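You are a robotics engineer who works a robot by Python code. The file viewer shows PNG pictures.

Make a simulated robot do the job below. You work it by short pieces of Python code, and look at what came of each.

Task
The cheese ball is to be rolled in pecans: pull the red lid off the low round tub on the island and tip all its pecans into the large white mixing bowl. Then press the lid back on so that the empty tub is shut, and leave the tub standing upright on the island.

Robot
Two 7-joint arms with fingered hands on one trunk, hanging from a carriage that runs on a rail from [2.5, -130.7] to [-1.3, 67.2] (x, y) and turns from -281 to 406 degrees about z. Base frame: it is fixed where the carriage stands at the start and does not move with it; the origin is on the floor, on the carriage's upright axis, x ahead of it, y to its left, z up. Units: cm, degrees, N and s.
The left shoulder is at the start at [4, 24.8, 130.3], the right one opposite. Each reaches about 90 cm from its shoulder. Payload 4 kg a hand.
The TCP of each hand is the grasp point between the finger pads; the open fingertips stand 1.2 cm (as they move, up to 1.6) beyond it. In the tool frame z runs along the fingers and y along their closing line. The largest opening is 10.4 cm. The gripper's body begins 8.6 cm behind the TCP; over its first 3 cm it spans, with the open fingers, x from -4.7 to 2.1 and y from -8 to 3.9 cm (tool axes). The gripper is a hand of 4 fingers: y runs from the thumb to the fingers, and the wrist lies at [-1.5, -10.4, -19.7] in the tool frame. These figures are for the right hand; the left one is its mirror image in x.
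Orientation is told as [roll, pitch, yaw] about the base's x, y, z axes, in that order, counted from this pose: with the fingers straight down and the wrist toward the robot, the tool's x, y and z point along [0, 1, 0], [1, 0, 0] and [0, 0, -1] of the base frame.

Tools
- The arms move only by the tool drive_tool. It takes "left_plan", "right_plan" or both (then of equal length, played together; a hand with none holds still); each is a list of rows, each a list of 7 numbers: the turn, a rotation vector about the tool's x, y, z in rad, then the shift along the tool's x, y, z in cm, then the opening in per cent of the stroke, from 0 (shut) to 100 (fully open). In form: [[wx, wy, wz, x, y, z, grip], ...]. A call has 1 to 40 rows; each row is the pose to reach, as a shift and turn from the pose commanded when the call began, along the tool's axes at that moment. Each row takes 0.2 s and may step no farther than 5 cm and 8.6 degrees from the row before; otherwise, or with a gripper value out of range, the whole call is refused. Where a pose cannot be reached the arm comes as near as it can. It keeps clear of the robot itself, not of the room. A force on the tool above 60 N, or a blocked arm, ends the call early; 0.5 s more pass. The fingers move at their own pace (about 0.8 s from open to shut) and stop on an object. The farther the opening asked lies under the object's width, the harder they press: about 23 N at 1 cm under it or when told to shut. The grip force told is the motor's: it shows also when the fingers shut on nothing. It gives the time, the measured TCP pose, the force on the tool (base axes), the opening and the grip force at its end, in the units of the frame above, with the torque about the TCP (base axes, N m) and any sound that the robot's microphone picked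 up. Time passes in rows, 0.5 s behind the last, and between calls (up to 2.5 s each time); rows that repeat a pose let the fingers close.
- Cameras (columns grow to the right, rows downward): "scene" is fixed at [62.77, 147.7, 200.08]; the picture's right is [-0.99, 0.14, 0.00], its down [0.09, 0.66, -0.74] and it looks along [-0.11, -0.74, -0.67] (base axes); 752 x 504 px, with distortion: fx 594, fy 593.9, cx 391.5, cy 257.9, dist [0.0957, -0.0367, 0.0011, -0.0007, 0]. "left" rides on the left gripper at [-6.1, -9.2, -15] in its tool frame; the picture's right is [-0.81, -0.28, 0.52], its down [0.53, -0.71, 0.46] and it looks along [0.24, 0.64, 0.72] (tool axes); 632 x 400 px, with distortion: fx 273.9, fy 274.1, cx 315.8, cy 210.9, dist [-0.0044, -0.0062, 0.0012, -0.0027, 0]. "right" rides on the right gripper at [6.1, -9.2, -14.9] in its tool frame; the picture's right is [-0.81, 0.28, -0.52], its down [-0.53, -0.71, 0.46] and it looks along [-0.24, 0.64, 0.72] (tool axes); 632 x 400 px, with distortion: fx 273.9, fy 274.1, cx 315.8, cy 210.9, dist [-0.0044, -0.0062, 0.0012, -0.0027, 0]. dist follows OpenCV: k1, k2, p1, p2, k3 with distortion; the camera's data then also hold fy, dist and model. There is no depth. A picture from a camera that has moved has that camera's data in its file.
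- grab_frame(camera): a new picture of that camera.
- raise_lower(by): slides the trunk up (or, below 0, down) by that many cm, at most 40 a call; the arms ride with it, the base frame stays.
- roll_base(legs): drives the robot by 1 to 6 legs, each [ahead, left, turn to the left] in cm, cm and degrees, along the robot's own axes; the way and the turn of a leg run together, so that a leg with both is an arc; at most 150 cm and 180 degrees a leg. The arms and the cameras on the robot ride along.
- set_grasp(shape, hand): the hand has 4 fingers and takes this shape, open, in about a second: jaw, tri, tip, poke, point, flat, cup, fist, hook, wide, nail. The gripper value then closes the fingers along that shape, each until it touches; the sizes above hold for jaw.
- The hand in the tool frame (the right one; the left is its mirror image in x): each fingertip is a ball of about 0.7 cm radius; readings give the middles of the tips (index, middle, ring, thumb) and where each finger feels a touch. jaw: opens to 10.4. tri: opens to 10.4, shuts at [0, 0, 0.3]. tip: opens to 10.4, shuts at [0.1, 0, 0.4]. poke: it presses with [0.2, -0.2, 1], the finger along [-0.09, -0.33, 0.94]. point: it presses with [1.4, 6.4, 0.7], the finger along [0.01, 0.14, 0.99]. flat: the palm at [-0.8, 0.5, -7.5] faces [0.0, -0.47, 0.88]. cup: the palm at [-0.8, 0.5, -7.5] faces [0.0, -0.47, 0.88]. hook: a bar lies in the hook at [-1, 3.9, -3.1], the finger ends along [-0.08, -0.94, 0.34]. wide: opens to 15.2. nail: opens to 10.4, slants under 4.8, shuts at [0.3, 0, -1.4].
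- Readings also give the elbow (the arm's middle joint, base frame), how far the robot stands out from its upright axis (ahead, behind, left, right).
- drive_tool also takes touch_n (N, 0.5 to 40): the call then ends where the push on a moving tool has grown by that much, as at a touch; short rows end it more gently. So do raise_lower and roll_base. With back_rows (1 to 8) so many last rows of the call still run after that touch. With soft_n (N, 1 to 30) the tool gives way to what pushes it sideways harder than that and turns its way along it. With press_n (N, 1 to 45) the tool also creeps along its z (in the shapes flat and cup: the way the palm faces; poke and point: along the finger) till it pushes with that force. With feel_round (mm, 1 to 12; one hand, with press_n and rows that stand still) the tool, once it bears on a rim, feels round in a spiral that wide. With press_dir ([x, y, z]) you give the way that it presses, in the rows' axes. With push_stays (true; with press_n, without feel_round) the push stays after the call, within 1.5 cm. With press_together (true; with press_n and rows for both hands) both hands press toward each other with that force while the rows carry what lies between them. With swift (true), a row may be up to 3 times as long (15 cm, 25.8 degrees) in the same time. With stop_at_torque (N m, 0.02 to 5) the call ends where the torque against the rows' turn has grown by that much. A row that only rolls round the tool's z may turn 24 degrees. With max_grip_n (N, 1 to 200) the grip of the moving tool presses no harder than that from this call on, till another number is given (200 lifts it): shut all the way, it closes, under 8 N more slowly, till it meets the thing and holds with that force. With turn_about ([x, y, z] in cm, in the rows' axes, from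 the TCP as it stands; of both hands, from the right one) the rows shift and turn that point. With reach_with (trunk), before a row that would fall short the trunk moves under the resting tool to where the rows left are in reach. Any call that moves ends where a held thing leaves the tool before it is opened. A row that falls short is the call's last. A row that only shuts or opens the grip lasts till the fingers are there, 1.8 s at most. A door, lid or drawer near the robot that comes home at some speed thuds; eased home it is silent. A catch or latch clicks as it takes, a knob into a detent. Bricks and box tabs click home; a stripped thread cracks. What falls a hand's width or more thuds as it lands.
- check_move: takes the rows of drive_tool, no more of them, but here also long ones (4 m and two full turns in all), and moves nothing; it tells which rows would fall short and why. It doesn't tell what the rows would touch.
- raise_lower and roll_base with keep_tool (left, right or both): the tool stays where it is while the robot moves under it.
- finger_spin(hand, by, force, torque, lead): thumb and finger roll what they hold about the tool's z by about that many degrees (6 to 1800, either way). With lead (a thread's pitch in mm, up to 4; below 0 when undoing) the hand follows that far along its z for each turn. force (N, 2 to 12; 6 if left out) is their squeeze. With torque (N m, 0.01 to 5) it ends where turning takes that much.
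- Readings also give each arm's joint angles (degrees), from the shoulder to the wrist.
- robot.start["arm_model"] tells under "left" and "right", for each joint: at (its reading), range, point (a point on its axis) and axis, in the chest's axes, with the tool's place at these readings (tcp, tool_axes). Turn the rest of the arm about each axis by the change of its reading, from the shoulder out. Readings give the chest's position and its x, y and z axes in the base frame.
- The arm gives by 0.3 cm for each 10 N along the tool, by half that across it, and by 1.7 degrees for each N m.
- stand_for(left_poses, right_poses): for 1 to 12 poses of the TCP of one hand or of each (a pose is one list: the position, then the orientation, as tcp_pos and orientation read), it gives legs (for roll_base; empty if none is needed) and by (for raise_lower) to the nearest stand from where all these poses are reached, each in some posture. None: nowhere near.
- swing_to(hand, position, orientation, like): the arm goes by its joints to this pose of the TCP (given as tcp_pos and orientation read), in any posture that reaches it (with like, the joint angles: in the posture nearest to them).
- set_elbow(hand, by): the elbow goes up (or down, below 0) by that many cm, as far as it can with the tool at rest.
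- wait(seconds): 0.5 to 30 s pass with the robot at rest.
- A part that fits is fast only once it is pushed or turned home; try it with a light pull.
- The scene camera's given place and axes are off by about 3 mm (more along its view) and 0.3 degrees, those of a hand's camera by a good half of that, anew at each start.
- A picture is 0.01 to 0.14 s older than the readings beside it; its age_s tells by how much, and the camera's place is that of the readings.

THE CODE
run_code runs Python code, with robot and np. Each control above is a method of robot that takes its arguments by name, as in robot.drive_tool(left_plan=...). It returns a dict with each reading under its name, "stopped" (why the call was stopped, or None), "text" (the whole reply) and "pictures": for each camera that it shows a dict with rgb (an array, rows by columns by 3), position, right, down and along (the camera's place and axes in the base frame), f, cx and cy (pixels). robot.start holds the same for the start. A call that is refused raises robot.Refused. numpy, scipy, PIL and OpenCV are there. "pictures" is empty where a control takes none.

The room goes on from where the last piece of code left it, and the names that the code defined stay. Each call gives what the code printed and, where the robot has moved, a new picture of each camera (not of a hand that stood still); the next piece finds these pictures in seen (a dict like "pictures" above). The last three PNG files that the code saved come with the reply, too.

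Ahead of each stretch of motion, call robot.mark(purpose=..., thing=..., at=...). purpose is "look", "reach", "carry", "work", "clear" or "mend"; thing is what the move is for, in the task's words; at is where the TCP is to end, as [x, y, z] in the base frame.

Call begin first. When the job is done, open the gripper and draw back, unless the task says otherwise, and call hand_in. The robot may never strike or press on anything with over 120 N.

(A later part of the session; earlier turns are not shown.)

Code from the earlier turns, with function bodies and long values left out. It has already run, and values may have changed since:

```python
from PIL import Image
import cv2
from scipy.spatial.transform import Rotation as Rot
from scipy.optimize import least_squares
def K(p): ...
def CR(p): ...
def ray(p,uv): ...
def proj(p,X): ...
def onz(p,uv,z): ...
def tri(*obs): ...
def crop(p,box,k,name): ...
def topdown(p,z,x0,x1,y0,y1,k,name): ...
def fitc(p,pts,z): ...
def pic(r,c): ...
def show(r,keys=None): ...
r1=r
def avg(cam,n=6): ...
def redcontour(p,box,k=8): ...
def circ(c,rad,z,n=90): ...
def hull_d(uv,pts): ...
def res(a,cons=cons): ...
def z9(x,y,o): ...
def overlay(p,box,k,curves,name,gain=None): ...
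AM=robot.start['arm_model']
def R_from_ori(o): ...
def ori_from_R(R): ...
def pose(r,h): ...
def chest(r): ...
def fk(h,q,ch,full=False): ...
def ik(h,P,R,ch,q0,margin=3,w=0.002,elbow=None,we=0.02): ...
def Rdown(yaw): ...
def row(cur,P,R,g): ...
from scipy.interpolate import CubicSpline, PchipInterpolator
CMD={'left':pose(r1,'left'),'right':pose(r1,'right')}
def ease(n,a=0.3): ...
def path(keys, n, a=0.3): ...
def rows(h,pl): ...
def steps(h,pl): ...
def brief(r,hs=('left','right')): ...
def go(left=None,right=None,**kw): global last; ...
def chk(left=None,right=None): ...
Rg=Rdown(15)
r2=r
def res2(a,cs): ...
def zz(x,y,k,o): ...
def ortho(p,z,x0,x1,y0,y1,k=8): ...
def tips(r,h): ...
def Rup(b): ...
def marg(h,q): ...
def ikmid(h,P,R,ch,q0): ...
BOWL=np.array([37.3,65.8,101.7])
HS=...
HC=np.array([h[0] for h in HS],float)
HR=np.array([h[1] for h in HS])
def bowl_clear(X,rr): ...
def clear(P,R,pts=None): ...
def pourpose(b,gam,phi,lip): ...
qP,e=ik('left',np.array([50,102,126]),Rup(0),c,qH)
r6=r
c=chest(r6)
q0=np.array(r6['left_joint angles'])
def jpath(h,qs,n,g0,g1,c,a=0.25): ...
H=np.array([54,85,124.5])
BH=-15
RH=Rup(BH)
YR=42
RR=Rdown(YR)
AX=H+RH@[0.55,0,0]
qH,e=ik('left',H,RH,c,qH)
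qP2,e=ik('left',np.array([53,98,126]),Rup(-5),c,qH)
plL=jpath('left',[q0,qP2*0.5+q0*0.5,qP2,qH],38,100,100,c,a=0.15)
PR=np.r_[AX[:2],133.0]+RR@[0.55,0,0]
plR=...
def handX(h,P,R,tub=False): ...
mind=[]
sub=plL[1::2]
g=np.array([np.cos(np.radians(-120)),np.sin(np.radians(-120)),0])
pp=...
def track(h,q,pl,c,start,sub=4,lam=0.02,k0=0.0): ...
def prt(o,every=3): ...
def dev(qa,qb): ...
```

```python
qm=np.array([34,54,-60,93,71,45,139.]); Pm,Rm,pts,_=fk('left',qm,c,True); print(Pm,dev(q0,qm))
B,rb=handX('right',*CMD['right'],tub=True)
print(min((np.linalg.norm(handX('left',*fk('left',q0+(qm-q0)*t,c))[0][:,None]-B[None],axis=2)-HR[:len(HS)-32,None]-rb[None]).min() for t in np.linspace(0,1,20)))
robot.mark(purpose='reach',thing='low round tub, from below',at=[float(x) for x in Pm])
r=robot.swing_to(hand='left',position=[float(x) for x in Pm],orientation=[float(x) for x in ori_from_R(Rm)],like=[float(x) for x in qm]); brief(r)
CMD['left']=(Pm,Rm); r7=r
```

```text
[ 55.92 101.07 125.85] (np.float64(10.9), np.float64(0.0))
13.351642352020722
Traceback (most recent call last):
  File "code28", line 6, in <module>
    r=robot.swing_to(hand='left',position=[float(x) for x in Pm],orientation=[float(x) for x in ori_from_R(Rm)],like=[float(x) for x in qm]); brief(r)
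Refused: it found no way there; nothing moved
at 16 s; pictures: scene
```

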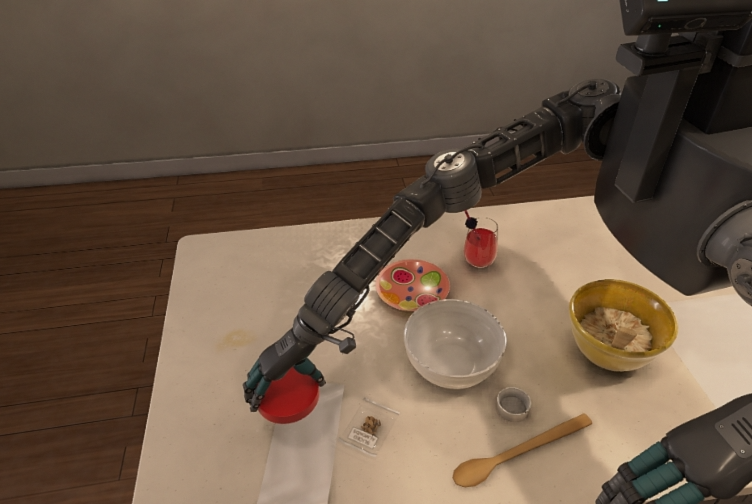

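```python
c1=chest(r1); Pa=np.array([72.8,79.4,103.5])+Rg@[0.55,0,0]
CMs=pose(r1,'right')
pl_=path([(*CMs,100),(Pa+[-2.5,-0.5,10],Rdown(14),100),(Pa,Rg,100)],11)
for k0 in (0,0.005,0.02):
    o=track('right',r1['right_joint angles'],pl_,c1,CMs,k0=k0,lam=0.005); print(k0,o[-1][0],o[-1][3])
print(r2['right_joint angles'],r2['right_elbow'])
pl=jpath('left',[q0,qP],34,100,100,c); CMD['left']=pose(r6,'left')
prt(track('left',q0,pl,c,CMD['left']),6)
sub=pl[1::2]
for name,ex in (('yaw+',[(np.array([50,102,126.]),Rup(b),100) for b in range(10,130,10)]),('yaw-',[(np.array([50,102,126.]),Rup(-b),100) for b in range(10,130,10)])):
    print(name,robot.check_move(left_plan=rows('left',sub+ex))['text'].split('\n')[0])
```

```text
0 [  80.78   -0.39  -83.22   39.71 -124.61   57.51 -138.63] [ 37.63  51.31 125.51]
0.005 [  83.09   -0.25  -89.36   39.7  -119.14   55.69 -137.27] [ 37.78  51.27 126.48]
0.02 [  86.43   -0.47  -98.24   39.7  -111.1    52.88 -135.65] [ 37.89  51.38 127.89]
[81.5, -0.3, -85.1, 39.5, -122.6, 57.1, -138.4] [37.63, 51.17, 125.89]
1 [ -4.  80.  49. 112.  86. -98.  16.] 0.0 0.0 elb [ -5. 124. 137.]
7 [ -6.  78.  38. 108.  86. -73.  33.] 0.0 0.0 elb [ -4. 124. 135.]
13 [  5.  81.   2. 102.  91. -24.  65.] 0.0 0.0 elb [ -3. 124. 136.]
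19 [ 16.  54. -11.  97.  90.  -3.  75.] 0.1 0.2 elb [  3. 119. 122.]
25 [ 14.   1.  17.  91. 123. -31.  29.] 0.0 0.0 elb [  9.  95. 109.]
31 [ 10. -14.  20.  86. 141. -54.  29.] 0.0 0.0 elb [  8.  86. 109.]
34 [  9. -15.  19.  85. 144. -58.  31.] 0.0 0.0 elb [  8.  86. 109.]
yaw+ left hand would fall short: row 18, 19, 20, 21, 22, 23, 24, 25, 26, 27, 28, 29 (row 18: joint 3, 6 at its end (1 is at the shoulder); short by 0.1 cm and 77.0 degrees; the last pose is in reach with the trunk moved by -10.0 cm; with reach_with the robot looks for a place from which the rows are in reach)
yaw- left hand would fall short: row 28, 29 (row 28: joint 5, 6 at its end (1 is at the shoulder); short by 0.1 cm and 12.0 degrees; the last pose is in reach with the trunk moved by -15.0 cm; with reach_with the robot looks for a place from which the rows are in reach)
at 16 s; pictures: scene
```

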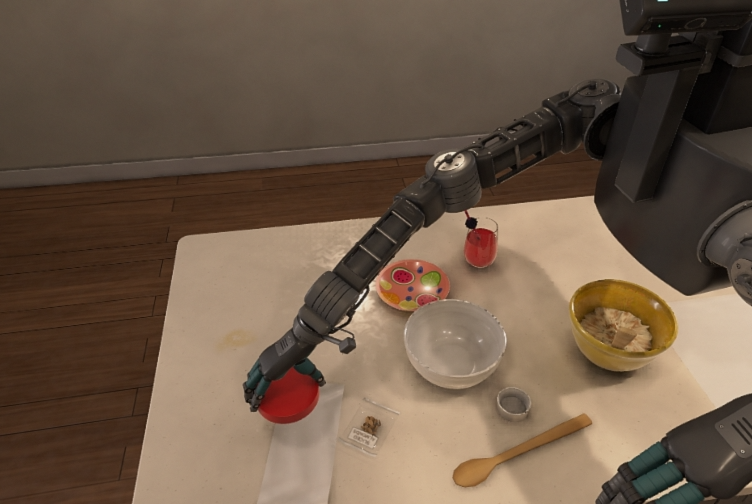

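```python
import time
def mk(h):
    m=AM[h]; A=np.array(m['axis'],float); A/=np.linalg.norm(A,axis=1)[:,None]
    Ks=np.array([[[0,-a[2],a[1]],[a[2],0,-a[0]],[-a[1],a[0],0]] for a in A]); return A,np.array(m['point'],float),Ks,Ks@Ks,np.array(m['at'],float),np.array(m['tcp'],float),np.array(m['tool_axes'],float).T
MK={h:mk(h) for h in AM}
def fk(h,q,ch,full=False):
    A,Pt,K1,K2,at,tcp,TA=MK[h]; d=np.radians(np.array(q,float)-at)
    Rs=np.eye(3)+np.sin(d)[:,None,None]*K1+(1-np.cos(d))[:,None,None]*K2
    R=ch[1]; t=ch[0]; pts=np.empty((7,3)); axs=np.empty((7,3))
    for i in range(7):
        pts[i]=R@Pt[i]+t; axs[i]=R@A[i]; R=R@Rs[i]; t=pts[i]-R@Pt[i]
    T=R@TA; u,_,v=np.linalg.svd(T); T=u@v
    return (R@tcp+t,T,pts,axs) if full else (R@tcp+t,T)
def jac(h,q,c):
    p,T,pts,axs=fk(h,q,c,True); return np.r_[np.cross(axs,p-pts).T/100,axs.T*0.3]
def roll(par,n=30):
    V=par.reshape(3,7); q=q0.copy(); Q=[q.copy()]
    for t in (np.arange(n)+.5)/n:
        v=(V[0]+V[1]*(2*t-1)+V[2]*(6*t*t-6*t+1))/n
        J=jac('left',q,c); d=J.T@np.linalg.solve(J@J.T,J@v)
        J=jac('left',q+d/2,c); q=q+J.T@np.linalg.solve(J@J.T,J@v); Q.append(q.copy())
    return np.array(Q)
qT,_=ik('left',H,RH,c,[42,24,-76,73,66,76,152]); print(qT)
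def cost(par):
    Q=roll(par); F=[fk('left',q,c,True) for q in Q]
    Ps=np.array([f[0] for f in F]); Rs=Rot.from_matrix([f[1] for f in F]); W=np.array([f[2][5] for f in F])
    dr=np.degrees((Rs[:-1].inv()*Rs[1:]).as_rotvec()).ravel(); dp=np.diff(Ps,axis=0).ravel()
    low=np.maximum(0,104-W[:,2]); lowt=np.maximum(0,122-Ps[:,2])
    dq=np.diff(Q,axis=0).ravel()
    return np.r_[(Q[-1]-qT)*1.0,dr*0.25,dp*0.8,dq*0.1,low*2,lowt*1,np.maximum(0,Q[:,6]-160),np.maximum(0,-Q[:,2]-125),(par-par0)*0.002]
par0=np.r_[qT-q0,np.zeros(14)]
t0=time.time(); so=least_squares(cost,par0,max_nfev=40,diff_step=None,x_scale=30); print(time.time()-t0,so.cost)
Q=roll(so.x)
for q in Q[::3]:
    p,T,pts,_=fk('left',q,c,True); print(q.round(0),p.round(0),'z',T[:,2].round(1),'elb',pts[3].round(0),'smin',np.linalg.svd(jac('left',q,c))[1][-1].round(3))
Rs=Rot.from_matrix([fk('left',q,c)[1] for q in Q]); print('turn',np.degrees((Rs[:-1].inv()*Rs[1:]).magnitude()).sum())
```

```text
[ 41.91  25.59 -76.26  75.32  66.34  75.31 153.57]
15.847195386886597 106.77678783354168
[ -4.  80.  49. 112.  86. -99.  15.] [ 31. 122. 142.] z [-0. -0. -1.] elb [ -5. 124. 137.] smin 0.131
[ -7.  76.  40. 120.  79. -76.  29.] [ 39. 117. 138.] z [ 0.3 -0.1 -1. ] elb [ -5. 124. 134.] smin 0.116
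[ -6.  79.  26. 123.  72. -50.  47.] [ 46. 111. 137.] z [ 0.5 -0.3 -0.8] elb [ -4. 124. 135.] smin 0.086
[ -2.  86.   8. 123.  62. -23.  68.] [ 50. 105. 136.] z [ 0.6 -0.5 -0.6] elb [ -3. 124. 138.] smin 0.024
[ 15.  76. -14. 120.  65. -12.  69.] [ 51. 101. 134.] z [ 0.6 -0.7 -0.4] elb [ -1. 124. 133.] smin 0.032
[ 29.  66. -33. 114.  78.  -2.  59.] [ 54.  96. 133.] z [ 0.5 -0.9 -0.2] elb [  4. 122. 128.] smin 0.012
[ 45.  62. -58. 107.  70.  14.  79.] [ 56.  92. 131.] z [ 0.4 -0.9  0. ] elb [  8. 121. 129.] smin 0.036
[ 52.  57. -71.  99.  58.  28. 103.] [ 56.  90. 129.] z [ 0.3 -0.9  0.3] elb [ 11. 120. 128.] smin 0.068
[ 54.  50. -79.  90.  53.  43. 124.] [ 56.  88. 127.] z [ 0.1 -0.8  0.5] elb [ 14. 118. 127.] smin 0.096
[ 51.  41. -80.  82.  55.  59. 141.] [ 55.  86. 127.] z [-0.  -0.6  0.8] elb [ 16. 114. 124.] smin 0.107
[ 42.  26. -75.  75.  65.  75. 153.] [ 54.  86. 125.] z [-0. -0.  1.] elb [ 18. 107. 118.] smin 0.108
turn 201.77650224785447
at 16 s; pictures: none, as the robot has not moved
```

```python
def roll(par,n=30):
    V=par.reshape(4,7); q=q0.copy(); Q=[q.copy()]
    for t in (np.arange(n)+.5)/n:
        x=2*t-1; v=(V[0]+V[1]*x+V[2]*(1.5*x*x-.5)+V[3]*(2.5*x**3-1.5*x))/n
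        J=jac('left',q,c); d=J.T@np.linalg.solve(J@J.T,J@v)
        J=jac('left',q+d/2,c); q=q+J.T@np.linalg.solve(J@J.T,J@v); Q.append(q.copy())
    return np.array(Q)
def cost(par):
    Q=roll(par); F=[fk('left',q,c,True) for q in Q]
    Ps=np.array([f[0] for f in F]); Rs=Rot.from_matrix([f[1] for f in F]); W=np.array([f[2][5] for f in F])
    dr=np.degrees((Rs[:-1].inv()*Rs[1:]).as_rotvec()).ravel(); dp=np.diff(Ps,axis=0).ravel()
    sm=np.array([np.linalg.svd(jac('left',q,c),compute_uv=False)[-1] for q in Q])
    return np.r_[(Q[-1]-qT),dr*0.25,dp*0.8,np.diff(Q,axis=0).ravel()*0.1,np.maximum(0,104-W[:,2])*2,np.maximum(0,122-Ps[:,2]),np.maximum(0,Q[:,6]-160),np.maximum(0,-Q[:,2]-125),np.maximum(0,Q[:,3]-132),np.maximum(0,0.05-sm)*300,(par-par0)*0.002]
sols=[]
for j5 in (-150,150):
    par0=np.r_[qT-q0,np.zeros(21)]; par0[7+4]=-j5
    so=least_squares(cost,par0,max_nfev=40,x_scale=30); Q=roll(so.x); sols.append(Q); print('cost',so.cost)
    for q in Q[::3]:
        p,T,pts,_=fk('left',q,c,True); print(q.round(0),p.round(0),'z',T[:,2].round(1),'elb',pts[3].round(0),'smin',np.linalg.svd(jac('left',q,c))[1][-1].round(3))
    Rs=Rot.from_matrix([fk('left',q,c)[1] for q in Q]); print('turn',np.degrees((Rs[:-1].inv()*Rs[1:]).magnitude()).sum())
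```

```text
cost 119.05328940397851
[ -4.  80.  49. 112.  86. -99.  15.] [ 31. 122. 142.] z [-0. -0. -1.] elb [ -5. 124. 137.] smin 0.131
[ -6.  77.  43. 125.  80. -82.  35.] [ 37. 114. 140.] z [ 0.2 -0.1 -1. ] elb [ -5. 124. 134.] smin 0.123
[ -7.  76.  33. 131.  67. -60.  52.] [ 43. 108. 138.] z [ 0.5 -0.3 -0.8] elb [ -5. 124. 133.] smin 0.098
[ -3.  77.  14. 131.  51. -36.  69.] [ 47. 103. 137.] z [ 0.6 -0.4 -0.7] elb [ -4. 124. 133.] smin 0.049
[ 12.  65.  -7. 126.  44. -23.  70.] [ 51.  98. 135.] z [ 0.6 -0.6 -0.5] elb [ -0. 122. 127.] smin 0.074
[ 23.  54. -25. 118.  47.  -9.  65.] [ 54.  91. 134.] z [ 0.5 -0.8 -0.3] elb [  5. 119. 123.] smin 0.056
[ 41.  53. -51. 107.  53.  10.  72.] [ 56.  86. 132.] z [ 0.4 -0.9 -0.1] elb [ 10. 119. 125.] smin 0.048
[ 54.  51. -71.  95.  46.  28. 100.] [ 57.  84. 129.] z [ 0.2 -1.   0.1] elb [ 14. 118. 128.] smin 0.079
[ 58.  46. -81.  85.  44.  45. 127.] [ 56.  85. 128.] z [-0.  -0.9  0.4] elb [ 16. 116. 127.] smin 0.101
[ 54.  39. -82.  77.  51.  62. 147.] [ 55.  86. 128.] z [-0.1 -0.6  0.8] elb [ 18. 113. 124.] smin 0.105
[ 42.  26. -75.  75.  65.  75. 153.] [ 54.  85. 125.] z [-0. -0.  1.] elb [ 18. 107. 118.] smin 0.108
turn 212.7379341295373
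cost 123.66302160866171
[ -4.  80.  49. 112.  86. -99.  15.] [ 31. 122. 142.] z [-0. -0. -1.] elb [ -5. 124. 137.] smin 0.131
[ -6.  82.  41. 105. 103. -88.  29.] [ 35. 118. 140.] z [ 0.  -0.4 -0.9] elb [ -4. 124. 137.] smin 0.107
[ -7.  79.  34. 104. 119. -74.  40.] [ 38. 112. 140.] z [ 0.1 -0.8 -0.6] elb [ -4. 124. 136.] smin 0.083
[ -5.  77.  22. 106. 134. -56.  48.] [ 42. 108. 141.] z [ 0.1 -1.  -0.1] elb [ -4. 124. 134.] smin 0.058
[  9.  73.  -1. 110. 144. -36.  57.] [ 47. 103. 141.] z [ 0.2 -0.9  0.3] elb [ -2. 123. 131.] smin 0.06
[ 28.  65. -28. 114. 137. -14.  76.] [ 53.  96. 140.] z [ 0.4 -0.8  0.5] elb [  4. 122. 128.] smin 0.065
[ 47.  60. -55. 117. 140.  12.  81.] [ 56.  90. 138.] z [ 0.5 -0.6  0.7] elb [  9. 121. 129.] smin 0.049
[ 45.  50. -60. 116. 141.  33.  76.] [ 58.  87. 135.] z [ 0.6 -0.4  0.7] elb [ 12. 117. 125.] smin 0.077
[ 38.  38. -59. 110. 122.  47.  84.] [ 58.  87. 132.] z [ 0.6 -0.2  0.8] elb [ 14. 112. 120.] smin 0.094
[ 36.  29. -64.  97.  90.  58. 112.] [ 56.  85. 130.] z [ 0.3 -0.1  1. ] elb [ 15. 108. 117.] smin 0.111
[ 42.  26. -75.  75.  66.  75. 153.] [ 54.  85. 125.] z [-0. -0.  1.] elb [ 18. 106. 118.] smin 0.108
turn 221.67600298419518
at 16 s; pictures: none, as the robot has not moved
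```

```python
Q=sols[0]; keys=[(*fk('left',q,c),100) for q in Q]
dP0=CMD['left'][0]-keys[0][0]; dP1=H-keys[-1][0]; dR1=Rot.from_matrix(RH@keys[-1][1].T).as_rotvec(); dR0=Rot.from_matrix(CMD['left'][1]@keys[0][1].T).as_rotvec()
keys=[(k[0]+dP0*(1-t)+dP1*t,Rot.from_rotvec(dR0*(1-t)+dR1*t).as_matrix()@k[1],100) for k,t in zip(keys,np.linspace(0,1,len(keys)))]
plL=path(keys,32,a=0.15); plL=plL+[plL[-1]]*3
N=len(plL)
rk=[(*CMD['right'],0),(np.array([72,73,118]),Rdown(22),0),(np.array([70,70,130]),Rdown(28),0),(np.array([65,75,135]),Rdown(34),0),(PR,RR,0)]
pa=path(rk,400,a=0.01); 
ss=PchipInterpolator([0,3,12,22,27,31,34,35],[0,0.04,0.3,0.58,0.70,0.87,0.985,1])(np.arange(1,N+1))
plR=[pa[int(round(s*399))] for s in ss]
def hh(plL,plR):
    o=[]
    for (a_,b_) in zip(plL,plR):
        A,ra=handX('left',*a_[:2]); B,rb=handX('right',*b_[:2],tub=True)
        o.append((np.linalg.norm(A[:,None]-B[None],axis=2)-ra[:,None]-rb[None]).min())
    return np.round(o,0)
print(hh(plL,plR)); print(np.round([min(clear(*k[:2])) for k in plL],0))
for k0,lam in ((0,0.005),(0.002,0.02),(0.01,0.02),(0.002,0.05)):
    o=track('left',q0,plL,c,CMD['left'],k0=k0,lam=lam); print(k0,lam,o[-1][0].round(0),o[-1][3].round(0),max(x[1] for x in o))
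oR=track('right',r6['right_joint angles'],plR,c,CMD['right'],k0=0.002); prt(oR,8)
dd=[]
for a_,x in zip(plL,oR):
    pts=fk('right',x[0],c,True)[2]; F=np.linspace(pts[3],pts[5],8); A,ra=handX('left',*a_[:2]); dd.append((np.linalg.norm(A[:,None]-F[None],axis=2)-ra[:,None]-6).min())
print(np.round(dd,0))
_=chk(left=plL,right=plR)
sub=plL[:32]
for name,ex in (('yaw+',[(H+[0,0,2],Rup(b),100) for b in (0,15,30,45,60)]),('yaw-',[(H,Rup(-b),100) for b in (25,35,45,55,65,80)]),('pour',pp)):
    print(name,robot.check_move(left_plan=rows('left',sub+ex))['text'].split('\n')[0])
```

```text
[47. 46. 44. 41. 38. 35. 33. 30. 28. 25. 23. 20. 17. 14. 13. 13. 12. 11. 11. 11. 10.  9.  9.  8.  8.  7.  7.  6.  6.  7.  7.  7.  6.  6.  6.]
[48. 47. 46. 44. 43. 41. 40. 39. 37. 35. 34. 32. 30. 28. 27. 26. 25. 24. 22. 21. 19. 18. 17. 15. 14. 13. 11. 10.  9.  7.  5.  5.  5.  5.  5.]
0 0.005 [ 42.  26. -76.  75.  66.  75. 154.] [ 18. 106. 118.] 1.4885941232934844e-06
0.002 0.02 [ 41.  25. -75.  75.  66.  75. 154.] [ 18. 106. 118.] 0.0009941400015419342
0.01 0.02 [ 40.  25. -74.  75.  64.  74. 154.] [ 17. 106. 117.] 0.0013788033476547254
0.002 0.05 [ 41.  25. -75.  75.  66.  75. 154.] [ 18. 106. 118.] 0.041967718952870735
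1 [  76.   -2.  -86.   35. -126.   51. -138.] 0.0 0.0 elb [ 37.  52. 132.]
9 [  82.   14.  -85.   57. -120.   58. -141.] 0.0 0.0 elb [ 39.  43. 136.]
17 [  91.   22.  -81.   66. -110.   66. -150.] 0.0 0.0 elb [ 39.  38. 141.]
25 [  98.   21.  -79.   71. -104.   72. -153.] 0.0 0.0 elb [ 39.  39. 145.]
33 [  99.   15.  -81.   83. -105.   73. -141.] 0.0 0.0 elb [ 39.  42. 146.]
35 [  99.   14.  -82.   85. -106.   72. -139.] 0.0 0.0 elb [ 39.  43. 146.]
[49. 47. 45. 43. 40. 37. 35. 33. 31. 29. 26. 24. 21. 19. 18. 18. 20. 21. 23. 24. 25. 26. 26. 27. 27. 27. 27. 27. 27. 27. 27. 27. 26. 25. 24.]
L steps (np.float64(4.23), np.float64(7.61))
R steps (np.float64(2.33), np.float64(1.25))
every row is in reach
left fingertips at the last pose, as now bent (base frame): [[62.2, 83.6, 123.1], [61.8, 81.9, 123.1], [61.3, 80.3, 122.9], [46.1, 87.2, 123.0]]
right fingertips at the last pose, as now bent (base frame): [[57.9, 89.6, 133.3], [58.9, 88.2, 133.1], [59.7, 86.7, 133.3], [48.8, 80.6, 133.3]]
yaw+ left hand would fall short: row 34 (row 34: joint 3, 7 at its end (1 is at the shoulder); short by 0.2 cm and 234.0 degrees; another posture of the arm reaches the last pose; with reach_with the robot looks for a place from which the rows are in reach)
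yaw- every row is in reach
pour every row is in reach
at 16 s; pictures: scene
```

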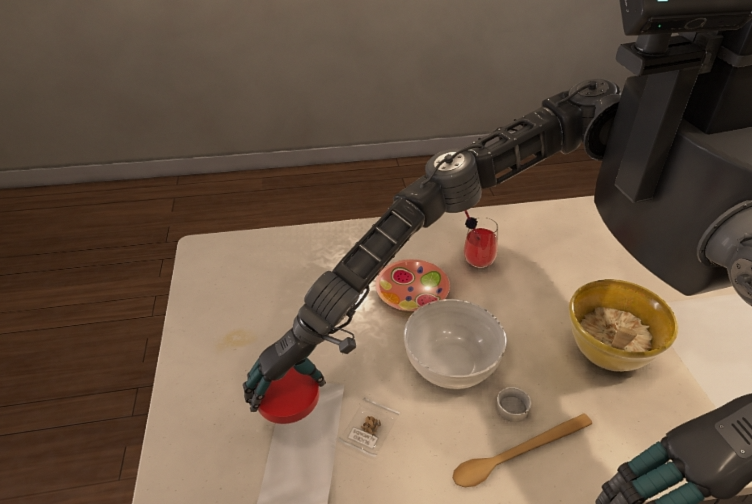

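```python
def camgap(q,h='left'):
    p,T,pts,axs=fk(h,q,c,True); cam=p+T@[-6.1 if h=='left' else 6.1,-9.2,-15]
    F=np.linspace(pts[4],pts[5],30); return np.linalg.norm(F-cam,axis=1).min()
print('right start gap',camgap(r1['right_joint angles'],'right'),'left start',camgap(q0))
qlow=np.array([11,-22,8,75,139,-63,29.])
for nm,qs in (('flipped',qT),('low',qlow),('unflipped',qT+[0,0,0,0,-180,-2*qT[5],-180])):
    print(nm); 
    for seq in ((-15,0,15,30),(-25,-35,-45,-55,-65,-80,-100)):
        q=qs.copy()
        for b in seq:
            q,e=ik('left',H,Rup(b),c,q,margin=0.1); print('  ',b,q.round(0),round(e,2),'gap',round(camgap(q),1),fk('left',q,c,True)[2][3].round(0))
```

```text
right start gap 9.032223708061034 left start 9.016670354204832
flipped
   -15 [ 42.  26. -76.  75.  66.  75. 154.] 0.0 gap 8.2 [ 18. 106. 118.]
   0 [ 39.  21. -72.  74.  70.  78. 139.] 0.0 gap 7.3 [ 17. 104. 116.]
   15 [ 37.  16. -68.  71.  72.  82. 125.] 0.0 gap 6.2 [ 18. 101. 115.]
   30 [ 36.  11. -64.  65.  72.  88. 114.] 0.0 gap 5.0 [ 18.  98. 115.]
   -25 [ 44.  28. -80.  75.  63.  75. 164.] 0.0 gap 8.7 [ 18. 107. 119.]
   -35 [ 57.  29. -98.  73.  72.  83. 172.] 0.0 gap 8.7 [ 21. 109. 123.]
   -45 [  76.   24. -128.   78.   90.   98.  172.] 2.97 gap 8.3 [ 26. 108. 131.]
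   -55 [  80.   23. -135.   82.   90.  100.  172.] 6.72 gap 8.3 [ 26. 107. 133.]
   -65 [  85.   21. -142.   86.   90.  105.  172.] 10.43 gap 8.1 [ 27. 106. 135.]
   -80 [  87.   18. -147.   88.   85.  110.  172.] 15.78 gap 8.0 [ 28. 105. 136.]
   -100 [  86.   16. -147.   87.   72.  115.  172.] 22.76 gap 7.8 [ 29. 104. 135.]
low
   -15 [ 11. -23.   8.  75. 139. -63.  29.] 0.0 gap 9.0 [  9.  81. 111.]
   0 [ 10. -23.   4.  74. 152. -59.   7.] 0.0 gap 9.0 [  9.  81. 111.]
   15 [ 11. -23.   1.  71. 164. -60. -13.] 0.71 gap 9.0 [ 10.  81. 111.]
   30 [ 15. -23.   6.  66. 164. -66. -24.] 4.43 gap 8.7 [ 11.  81. 112.]
   -25 [ 11. -18.   5.  75. 139. -64.  38.] 0.0 gap 9.0 [  9.  84. 110.]
   -35 [ 13. -14.   2.  73. 140. -67.  47.] 0.0 gap 9.0 [ 10.  86. 110.]
   -45 [ 15. -10.   0.  71. 141. -71.  55.] 0.0 gap 9.0 [ 11.  88. 110.]
   -55 [ 18.  -7.  -2.  68. 142. -76.  63.] 0.0 gap 9.0 [ 12.  90. 110.]
   -65 [ 21.  -4.  -4.  63. 143. -82.  70.] 0.0 gap 9.0 [ 14.  92. 111.]
   -80 [ 27.  -1.  -7.  55. 145. -92.  79.] 0.0 gap 9.0 [ 16.  93. 113.]
   -100 [  38.   -1.  -11.   38.  147. -108.   90.] 0.0 gap 9.0 [ 21.  94. 116.]
unflipped
   -15 [  42.   26.  -76.   75. -114.  -75.  -26.] 0.0 gap 8.2 [ 18. 106. 118.]
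   0 [  39.   22.  -72.   74. -110.  -78.  -41.] 0.0 gap 7.3 [ 17. 104. 116.]
   15 [  37.   16.  -68.   71. -108.  -82.  -55.] 0.0 gap 6.2 [ 18. 101. 115.]
   30 [  36.   11.  -64.   65. -108.  -88.  -66.] 0.0 gap 5.0 [ 18.  98. 115.]
   -25 [  45.   28.  -80.   75. -117.  -75.  -16.] 0.0 gap 8.7 [ 18. 107. 119.]
   -35 [  47.   29.  -83.   73. -120.  -76.   -5.] 0.0 gap 8.9 [ 19. 108. 120.]
   -45 [  50.   29.  -86.   71. -124.  -78.    6.] 0.0 gap 9.0 [ 19. 108. 121.]
   -55 [  53.   29.  -89.   68. -127.  -82.   17.] 0.0 gap 9.0 [ 20. 108. 122.]
   -65 [  55.   27.  -92.   63. -130.  -87.   28.] 0.0 gap 9.0 [ 21. 108. 123.]
   -80 [  58.   24.  -95.   55. -134.  -95.   43.] 0.0 gap 9.0 [ 23. 106. 124.]
   -100 [  60.   15.  -98.   38. -137. -111.   64.] 0.0 gap 9.0 [ 25. 102. 124.]
at 16 s; pictures: none, as the robot has not moved
```

```python
sub=plL[1:32:2]; 
def probe(name,ex,sub=sub): print(name,len(sub),robot.check_move(left_plan=rows('left',sub+ex))['text'].split('\n')[0])
probe('yaw-',[(H,Rup(-b),100) for b in range(20,200,10)])
probe('yaw+',[(H,Rup(b),100) for b in range(-10,80,5)])
ax7=np.array([0,0.6,0.8]); wr=np.array([1.5,-10.4,-19.7])
def rollpose(P,R,d):
    R2=R@Rot.from_rotvec(ax7*np.radians(d)).as_matrix(); return P+R@wr-R2@wr,R2,100
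probe('roll-',[rollpose(H,RH,-d) for d in range(10,200,10)])
probe('roll+',[rollpose(H,RH,d) for d in range(10,200,10)])
print(fk('left',qT,c,True)[3][6],RH@ax7)
```

```text
yaw- 16 left hand would fall short: row 26, 27, 28, 29, 30, 31, 32, 33, 34 (row 26: joint 5, 6 at its end (1 is at the shoulder); short by 0.0 cm and 3.0 degrees; the last pose is in reach with the trunk moved by -35.0 cm; with reach_with the robot looks for a place from which the rows are in reach)
yaw+ 16 left hand would fall short: row 21 (row 21: joint 3, 7 at its end (1 is at the shoulder); short by 0.2 cm and 229.0 degrees; another posture of the arm reaches the last pose; with reach_with the robot looks for a place from which the rows are in reach)
roll- 16 left hand would fall short: row 17, 18, 19, 20, 21, 22, 23, 24, 25, 26, 27, 28, 29, 30, 31, 32, 33, 34, 35 (row 17: the arm would meet the other arm; short by 0.2 cm and 94.0 degrees; another posture of the arm reaches the last pose; with reach_with the robot looks for a place from which the rows are in reach)
roll+ 16 every row is in reach
[-0.58  0.16 -0.8 ] [ 0.58 -0.16  0.8 ]
at 16 s; pictures: scene
```

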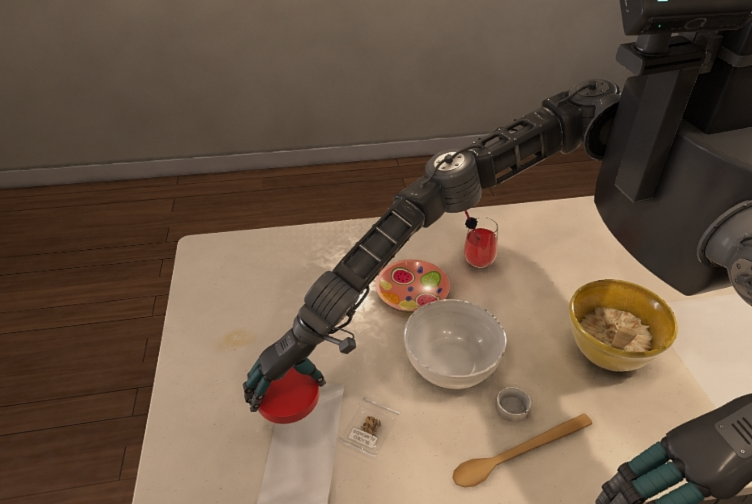

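```python
def rows(h,pl):
    out=[]; prev=np.zeros(3)
    for k in pl:
        r_=row(CMD[h],*k); v=np.array(r_[:3]); n=np.linalg.norm(v)
        if n>1e-6:
            alt=v*(1-2*np.pi/n)
            if np.linalg.norm(alt-prev)<np.linalg.norm(v-prev): v=alt
        prev=v; out.append([*map(float,v),*r_[3:]])
    return out
print(np.round(rows('left',plL)[-8:],2))
probe('yaw-',[(H,Rup(-b),100) for b in range(20,130,10)])
probe('yaw+',[(H,Rup(b),100) for b in range(-10,80,5)])
probe('roll-',[rollpose(H,RH,-d) for d in range(5,100,5)])
probe('roll+',[rollpose(H,RH,d) for d in range(15,330,15)])
probe('pour',pp)
_=chk(left=plL,right=plR)
```

```text
[[  0.6   -2.8    0.07 -39.94  18.13  16.06 100.  ]
 [  0.63  -2.9    0.05 -39.98  17.88  16.63 100.  ]
 [  0.64  -2.99   0.03 -40.22  17.63  17.19 100.  ]
 [  0.65  -3.04   0.01 -40.45  17.43  17.63 100.  ]
 [  0.65  -3.07  -0.   -40.58  17.33  17.87 100.  ]
 [  0.65  -3.07  -0.   -40.58  17.33  17.87 100.  ]
 [  0.65  -3.07  -0.   -40.58  17.33  17.87 100.  ]
 [  0.65  -3.07  -0.   -40.58  17.33  17.87 100.  ]]
yaw- 16 left hand would fall short: row 26, 27 (row 26: joint 5, 6 at its end (1 is at the shoulder); short by 0.0 cm and 3.0 degrees; the last pose is in reach with the trunk moved by -15.0 cm; with reach_with the robot looks for a place from which the rows are in reach)
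yaw+ 16 every row is in reach
roll- 16 left hand would fall short: row 29, 30, 31, 32, 33, 34, 35 (row 29: the arm would meet the other arm; short by 0.3 cm and 5.0 degrees; the last pose is in reach with the trunk moved by -5.0 cm; with reach_with the robot looks for a place from which the rows are in reach)
roll+ 16 left hand would fall short: row 34, 35, 36, 37 (row 34: the arm would meet the other arm; short by 0.6 cm and 9.0 degrees; another posture of the arm reaches the last pose; with reach_with the robot looks for a place from which the rows are in reach)
pour 16 every row is in reach
L steps (np.float64(4.23), np.float64(7.61))
R steps (np.float64(2.33), np.float64(1.25))
every row is in reach
left fingertips at the last pose, as now bent (base frame): [[62.2, 83.6, 123.1], [61.8, 81.9, 123.1], [61.3, 80.3, 122.9], [46.1, 87.2, 123.0]]
right fingertips at the last pose, as now bent (base frame): [[57.9, 89.6, 133.3], [58.9, 88.2, 133.1], [59.7, 86.7, 133.3], [48.8, 80.6, 133.3]]
at 16 s; pictures: scene
```

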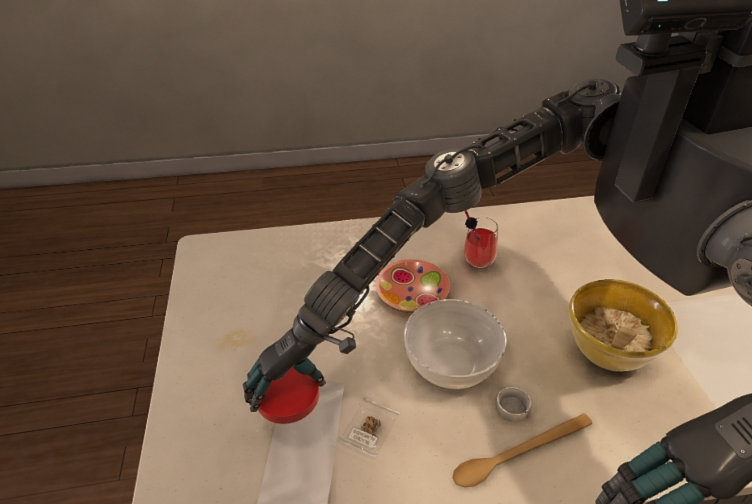

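```python
sub8=[plL[i] for i in (3,7,11,14,17,19,21,23,26,29,31)]
H2=np.array([46,100,126.])
probe('roll+',[(H2,RH,100)]+[rollpose(H2,RH,d) for d in range(20,420,20)],sub8)
probe('roll-',[(H2,RH,100)]+[rollpose(H2,RH,-d) for d in range(10,280,10)],sub8)
probe('yaw- first',[(H,Rup(-b),100) for b in (40,70,95,60,15)]+[(H2,RH,100)]+[rollpose(H2,RH,d) for d in range(20,320,20)],sub8)
probe('yaw- then roll-',[(H,Rup(-b),100) for b in (40,70,95,60,15)]+[(H2,RH,100)]+[rollpose(H2,RH,-d) for d in range(20,280,20)],sub8)
probe('roll+ first',[(H2,RH,100)]+[rollpose(H2,RH,d) for d in (60,120,180,230,180,120,60,0)]+[(H,Rup(-b),100) for b in (15,30,40,50,60,70,80,90)],sub8)
```

```text
roll+ 11 every row is in reach
roll- 11 left hand would fall short: row 27, 28, 29, 30, 31, 32, 33, 34, 35, 36, 37, 38, 39 (row 27: joint 5, 7 at its end (1 is at the shoulder); short by 0.5 cm and 20.0 degrees; another posture of the arm reaches the last pose; with reach_with the robot looks for a place from which the rows are in reach)
yaw- first 11 left hand would fall short: row 29, 30, 31, 32 (row 29: the arm would meet the robot's body; short by 1.4 cm and 23.0 degrees; another posture of the arm reaches the last pose; with reach_with the robot looks for a place from which the rows are in reach)
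yaw- then roll- 11 left hand would fall short: row 25, 26, 27, 28, 29, 30 (row 25: joint 5, 7 at its end (1 is at the shoulder); short by 1.2 cm and 47.0 degrees; another posture of the arm reaches the last pose; with reach_with the robot looks for a place from which the rows are in reach)
roll+ first 11 left hand would fall short: row 23, 24, 25, 26, 27, 28 (row 23: joint 7 at its end (1 is at the shoulder); short by 0.0 cm and 3.0 degrees; another posture of the arm reaches the last pose; with reach_with the robot looks for a place from which the rows are in reach)
at 16 s; pictures: scene
```

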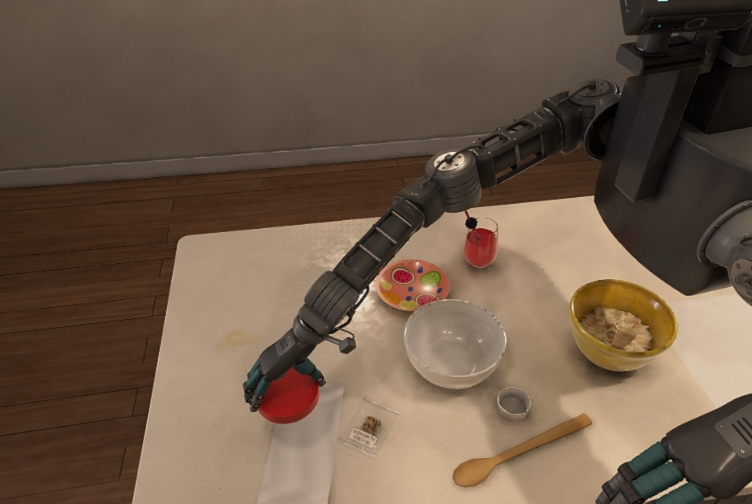

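```python
robot.mark(purpose='reach',thing='low round tub, from below, as the right hand brings it over',at=[float(x) for x in H])
r=go(left=plL,right=plR); brief(r); r7=r
```

```text
stopped: None
time_s: 23.5
left_tcp_pos: [54.1, 85.17, 124.45]
left_orientation: [-179.7, 0.0, -14.8]
left_wrist_force: [0.0, 0.4, -0.5]
left_wrist_torque: [0.0, 0.0, 0.01]
left_width: 15.18
left_gripper_force: 0.1
left_shape: wide
left_fingertips: [[-0.59, 8.18, -1.34], [1.07, 8.29, -1.28], [2.82, 8.33, -1.65], [-0.03, -8.43, -1.46]]
left_joint angles: [42.1, 25.2, -76.5, 74.1, 66.1, 75.7, 154.1]
left_elbow: [17.68, 106.15, 118.21]
right_tcp_pos: [53.48, 84.68, 133.39]
right_orientation: [-0.1, 0.1, 41.9]
right_wrist_force: [-0.1, -0.1, -1.4]
right_wrist_torque: [0.03, 0.01, 0.04]
right_width: 10.9
right_gripper_force: 22.9
right_shape: wide
right_fingertips: [[0.58, 6.55, -0.02], [-1.12, 6.2, 0.21], [-2.73, 5.95, 0.12], [0.06, -6.33, -0.01]]
right_touch: [[0.58, 5.86, -0.95], [-1.11, 5.87, 0.17], [-2.61, 5.49, -0.16], [0.05, -5.65, -1.07]]
right_joint angles: [94.7, 13.4, -76.2, 85.4, -110.2, 76.4, -140.2]
right_elbow: [38.95, 43.53, 143.73]
left joints allow a turn about the tool's z of: [90.0, -20.0]
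right joints allow a turn about the tool's z of: [100.0, -20.0]
chest position: [-1.34, 66.89, 140.33]
at 24 s; pictures: scene, right, left
```

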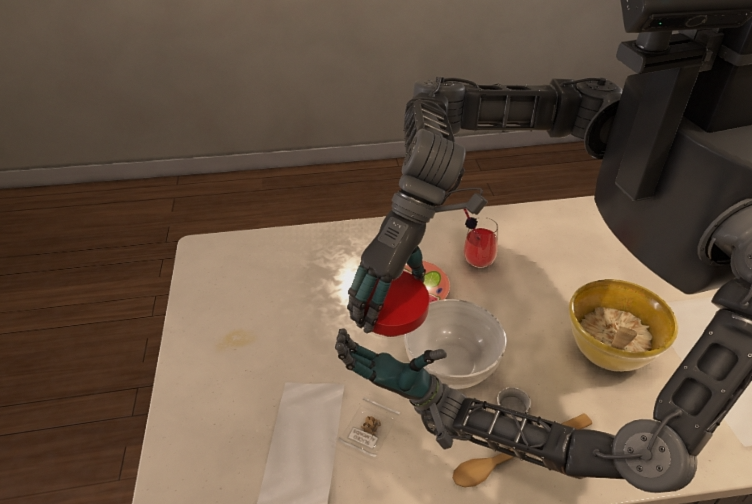

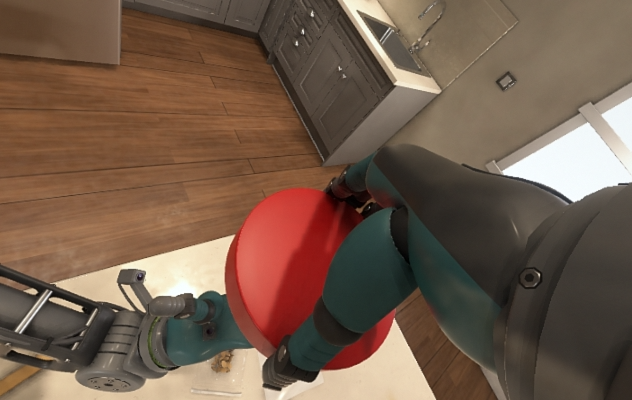

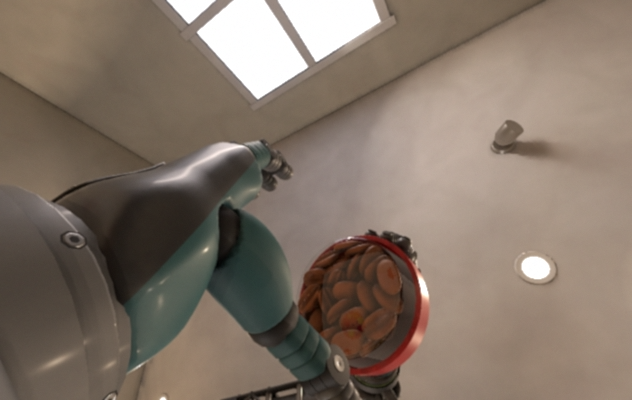

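```python
L7=avg('left'); R7=avg('right'); S7=avg('scene')
def gam_(p,g=0.7):
    q=dict(p); q['rgb']=np.clip((p['rgb']/255.)**g*255,0,255).astype(np.uint8); return q
crop(gam_(L7),(280,215,450,400),6,'a.png'); crop(gam_(R7),(205,165,415,400),5,'b.png'); crop(gam_(S7),(325,240,465,410),6,'c.png')
```

```text
at 24 s; pictures: a.png, b.png, c.png
```

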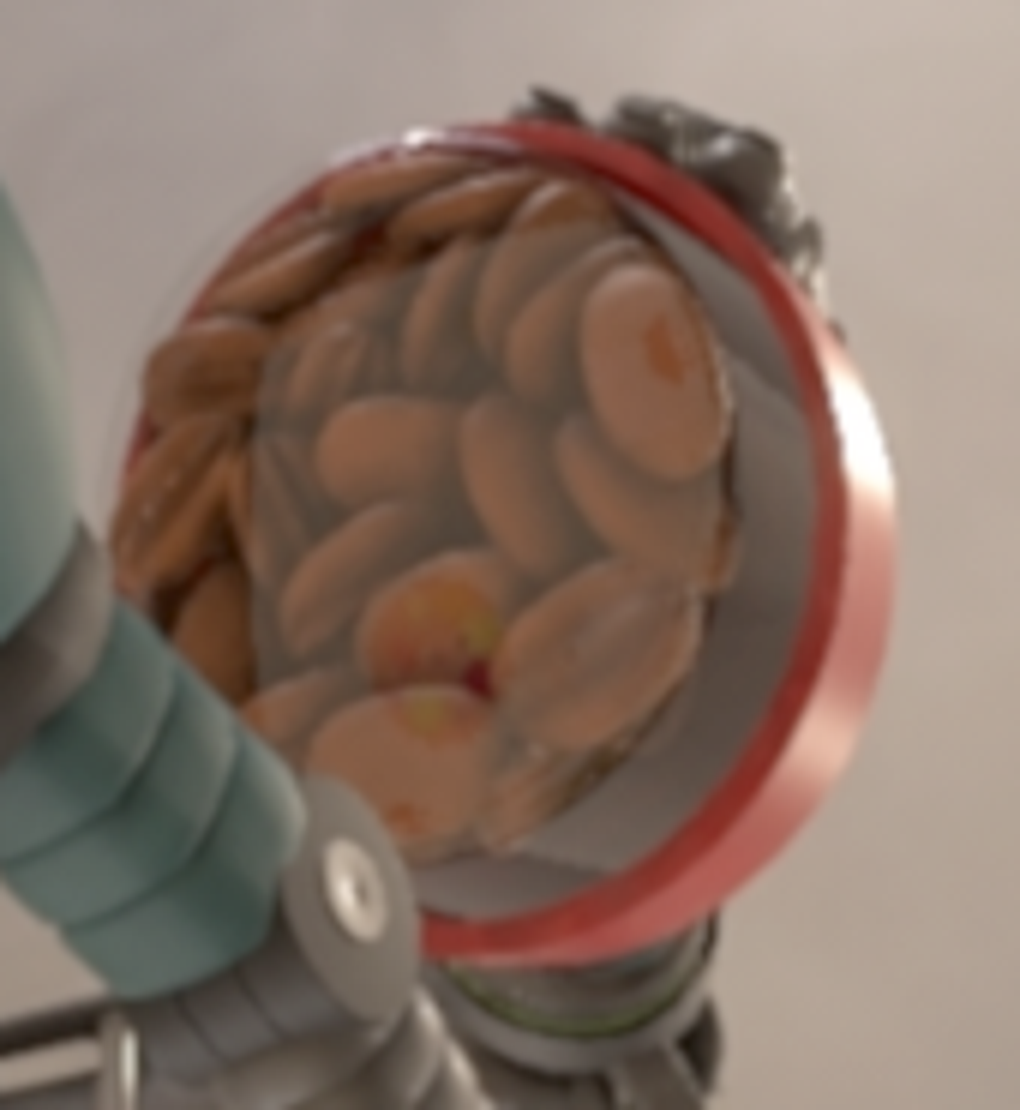

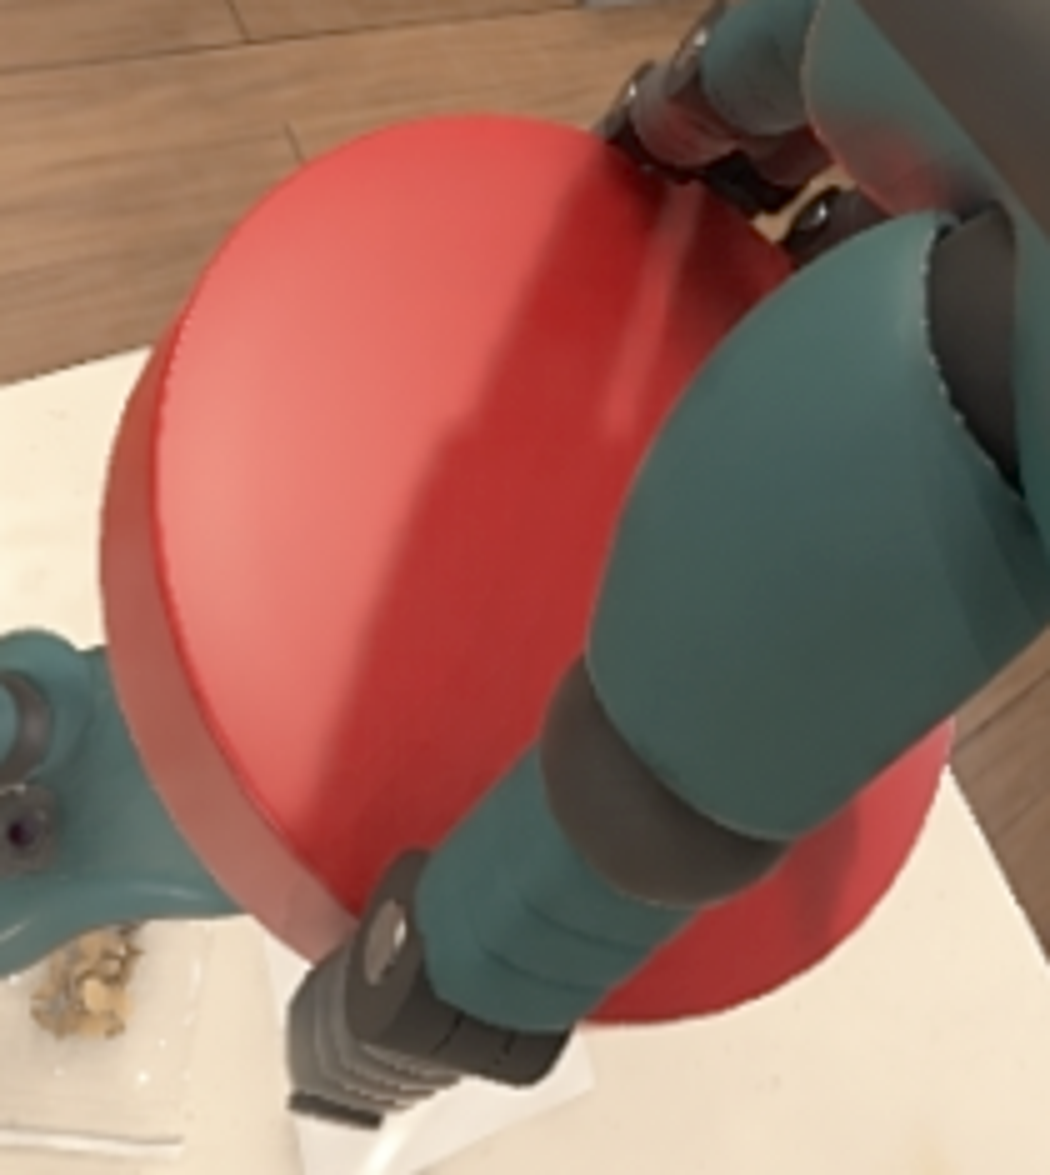

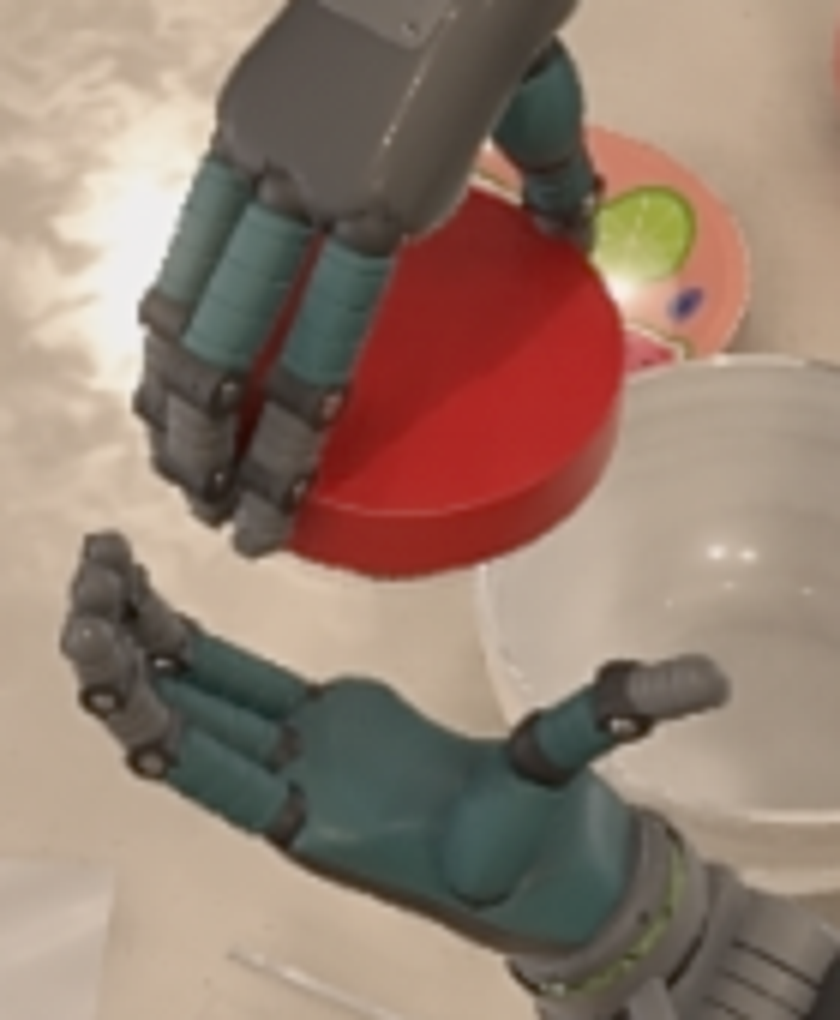

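```python
def circ3(cn,nrm,rad,dz=0,n=360):
    nrm=np.array(nrm,float); nrm/=np.linalg.norm(nrm); u=np.cross([0,1,0],nrm); u/=np.linalg.norm(u); v=np.cross(nrm,u)
    t=np.linspace(0,2*np.pi,n,endpoint=False); return np.array(cn)+dz*nrm+rad*(np.outer(np.cos(t),u)+np.outer(np.sin(t),v))
def cd(p,X,pts): return hull_d(proj(p,X),np.array(pts))
topR=[zz(*u,5,(205,165)) for u in [(156,480),(178,630),(235,760),(320,880),(178,325),(240,220),(330,148),(470,114),(590,130),(700,190),(780,250),(948,750),(900,870),(800,970),(640,1023)]]
botR=[zz(*u,5,(205,165)) for u in [(100,560),(118,690),(170,810),(250,915),(305,960),(112,440),(135,380)]]
def fr_(a): return np.r_[cd(R7,circ3(a[:3],[a[3],a[4],1],5.9),topR),cd(R7,circ3(a[:3],[a[3],a[4],1],5.9,-a[5]),botR)]
g=least_squares(fr_,[54,84.5,134.4,0,0,2.3]); lidR=g.x; print('right cam',g.x,np.degrees(g.x[3:5]),g.fun.std())
P,R=pose(r7,'right'); print('in right tool',R.T@(g.x[:3]-P))
topL=[zz(*u,6,(280,215)) for u in [(897,540),(885,680),(840,790),(760,885),(670,942),(885,430),(850,355)]]
botL=[zz(*u,6,(280,215)) for u in [(843,520),(832,640),(790,750),(710,850),(600,922),(480,955),(835,410),(795,290),(720,195),(620,138),(530,122),(290,205),(200,300),(130,440)]]
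inL=[zz(*u,6,(280,215)) for u in [(813,520),(800,630),(760,730),(685,825),(590,892),(480,920),(805,410),(770,310),(700,228),(620,182)]]
def fl_(a): 
    n=[a[3],a[4],1]
    return np.r_[cd(L7,circ3(a[:3],n,5.9,a[5]),topL),cd(L7,circ3(a[:3],n,5.9),botL),cd(L7,circ3(a[:3],n,a[6]),inL),(np.array(a[3:5])-lidR[3:5])*100]
g=least_squares(fl_,[54,84.5,132,0,0,2.3,5.4]); lidL=g.x; print('left cam (skirt bottom)',g.x,g.fun.std())
im=L7['rgb'][215:400,280:450].astype(np.float32); im=cv2.resize(im,None,fx=6,fy=6,interpolation=cv2.INTER_CUBIC)
hp=np.clip(128+(im-cv2.GaussianBlur(im,(0,0),14))*7,0,255).astype(np.uint8); Image.fromarray(hp).save('a.png')
n=[lidL[3],lidL[4],1]
overlay(gam_(L7),(280,215,450,400),6,[circ3(lidL[:3],n,5.9,0,120),circ3(lidL[:3],n,5.9,lidL[5],120),circ3(lidL[:3],n,lidL[6],0,120),circ3(lidL[:3],n,5.3,-2.1,120)],'b.png')
```

```text
right cam [ 53.71  84.1  134.18  -0.01   0.03   2.33] [-0.49  1.59] 0.35490107189280734
in right tool [-0.59 -0.22 -0.79]
left cam (skirt bottom) [ 54.03  83.91 132.08  -0.01   0.03   2.67   5.48] 0.6109327624484886
at 24 s; pictures: a.png, b.png
```

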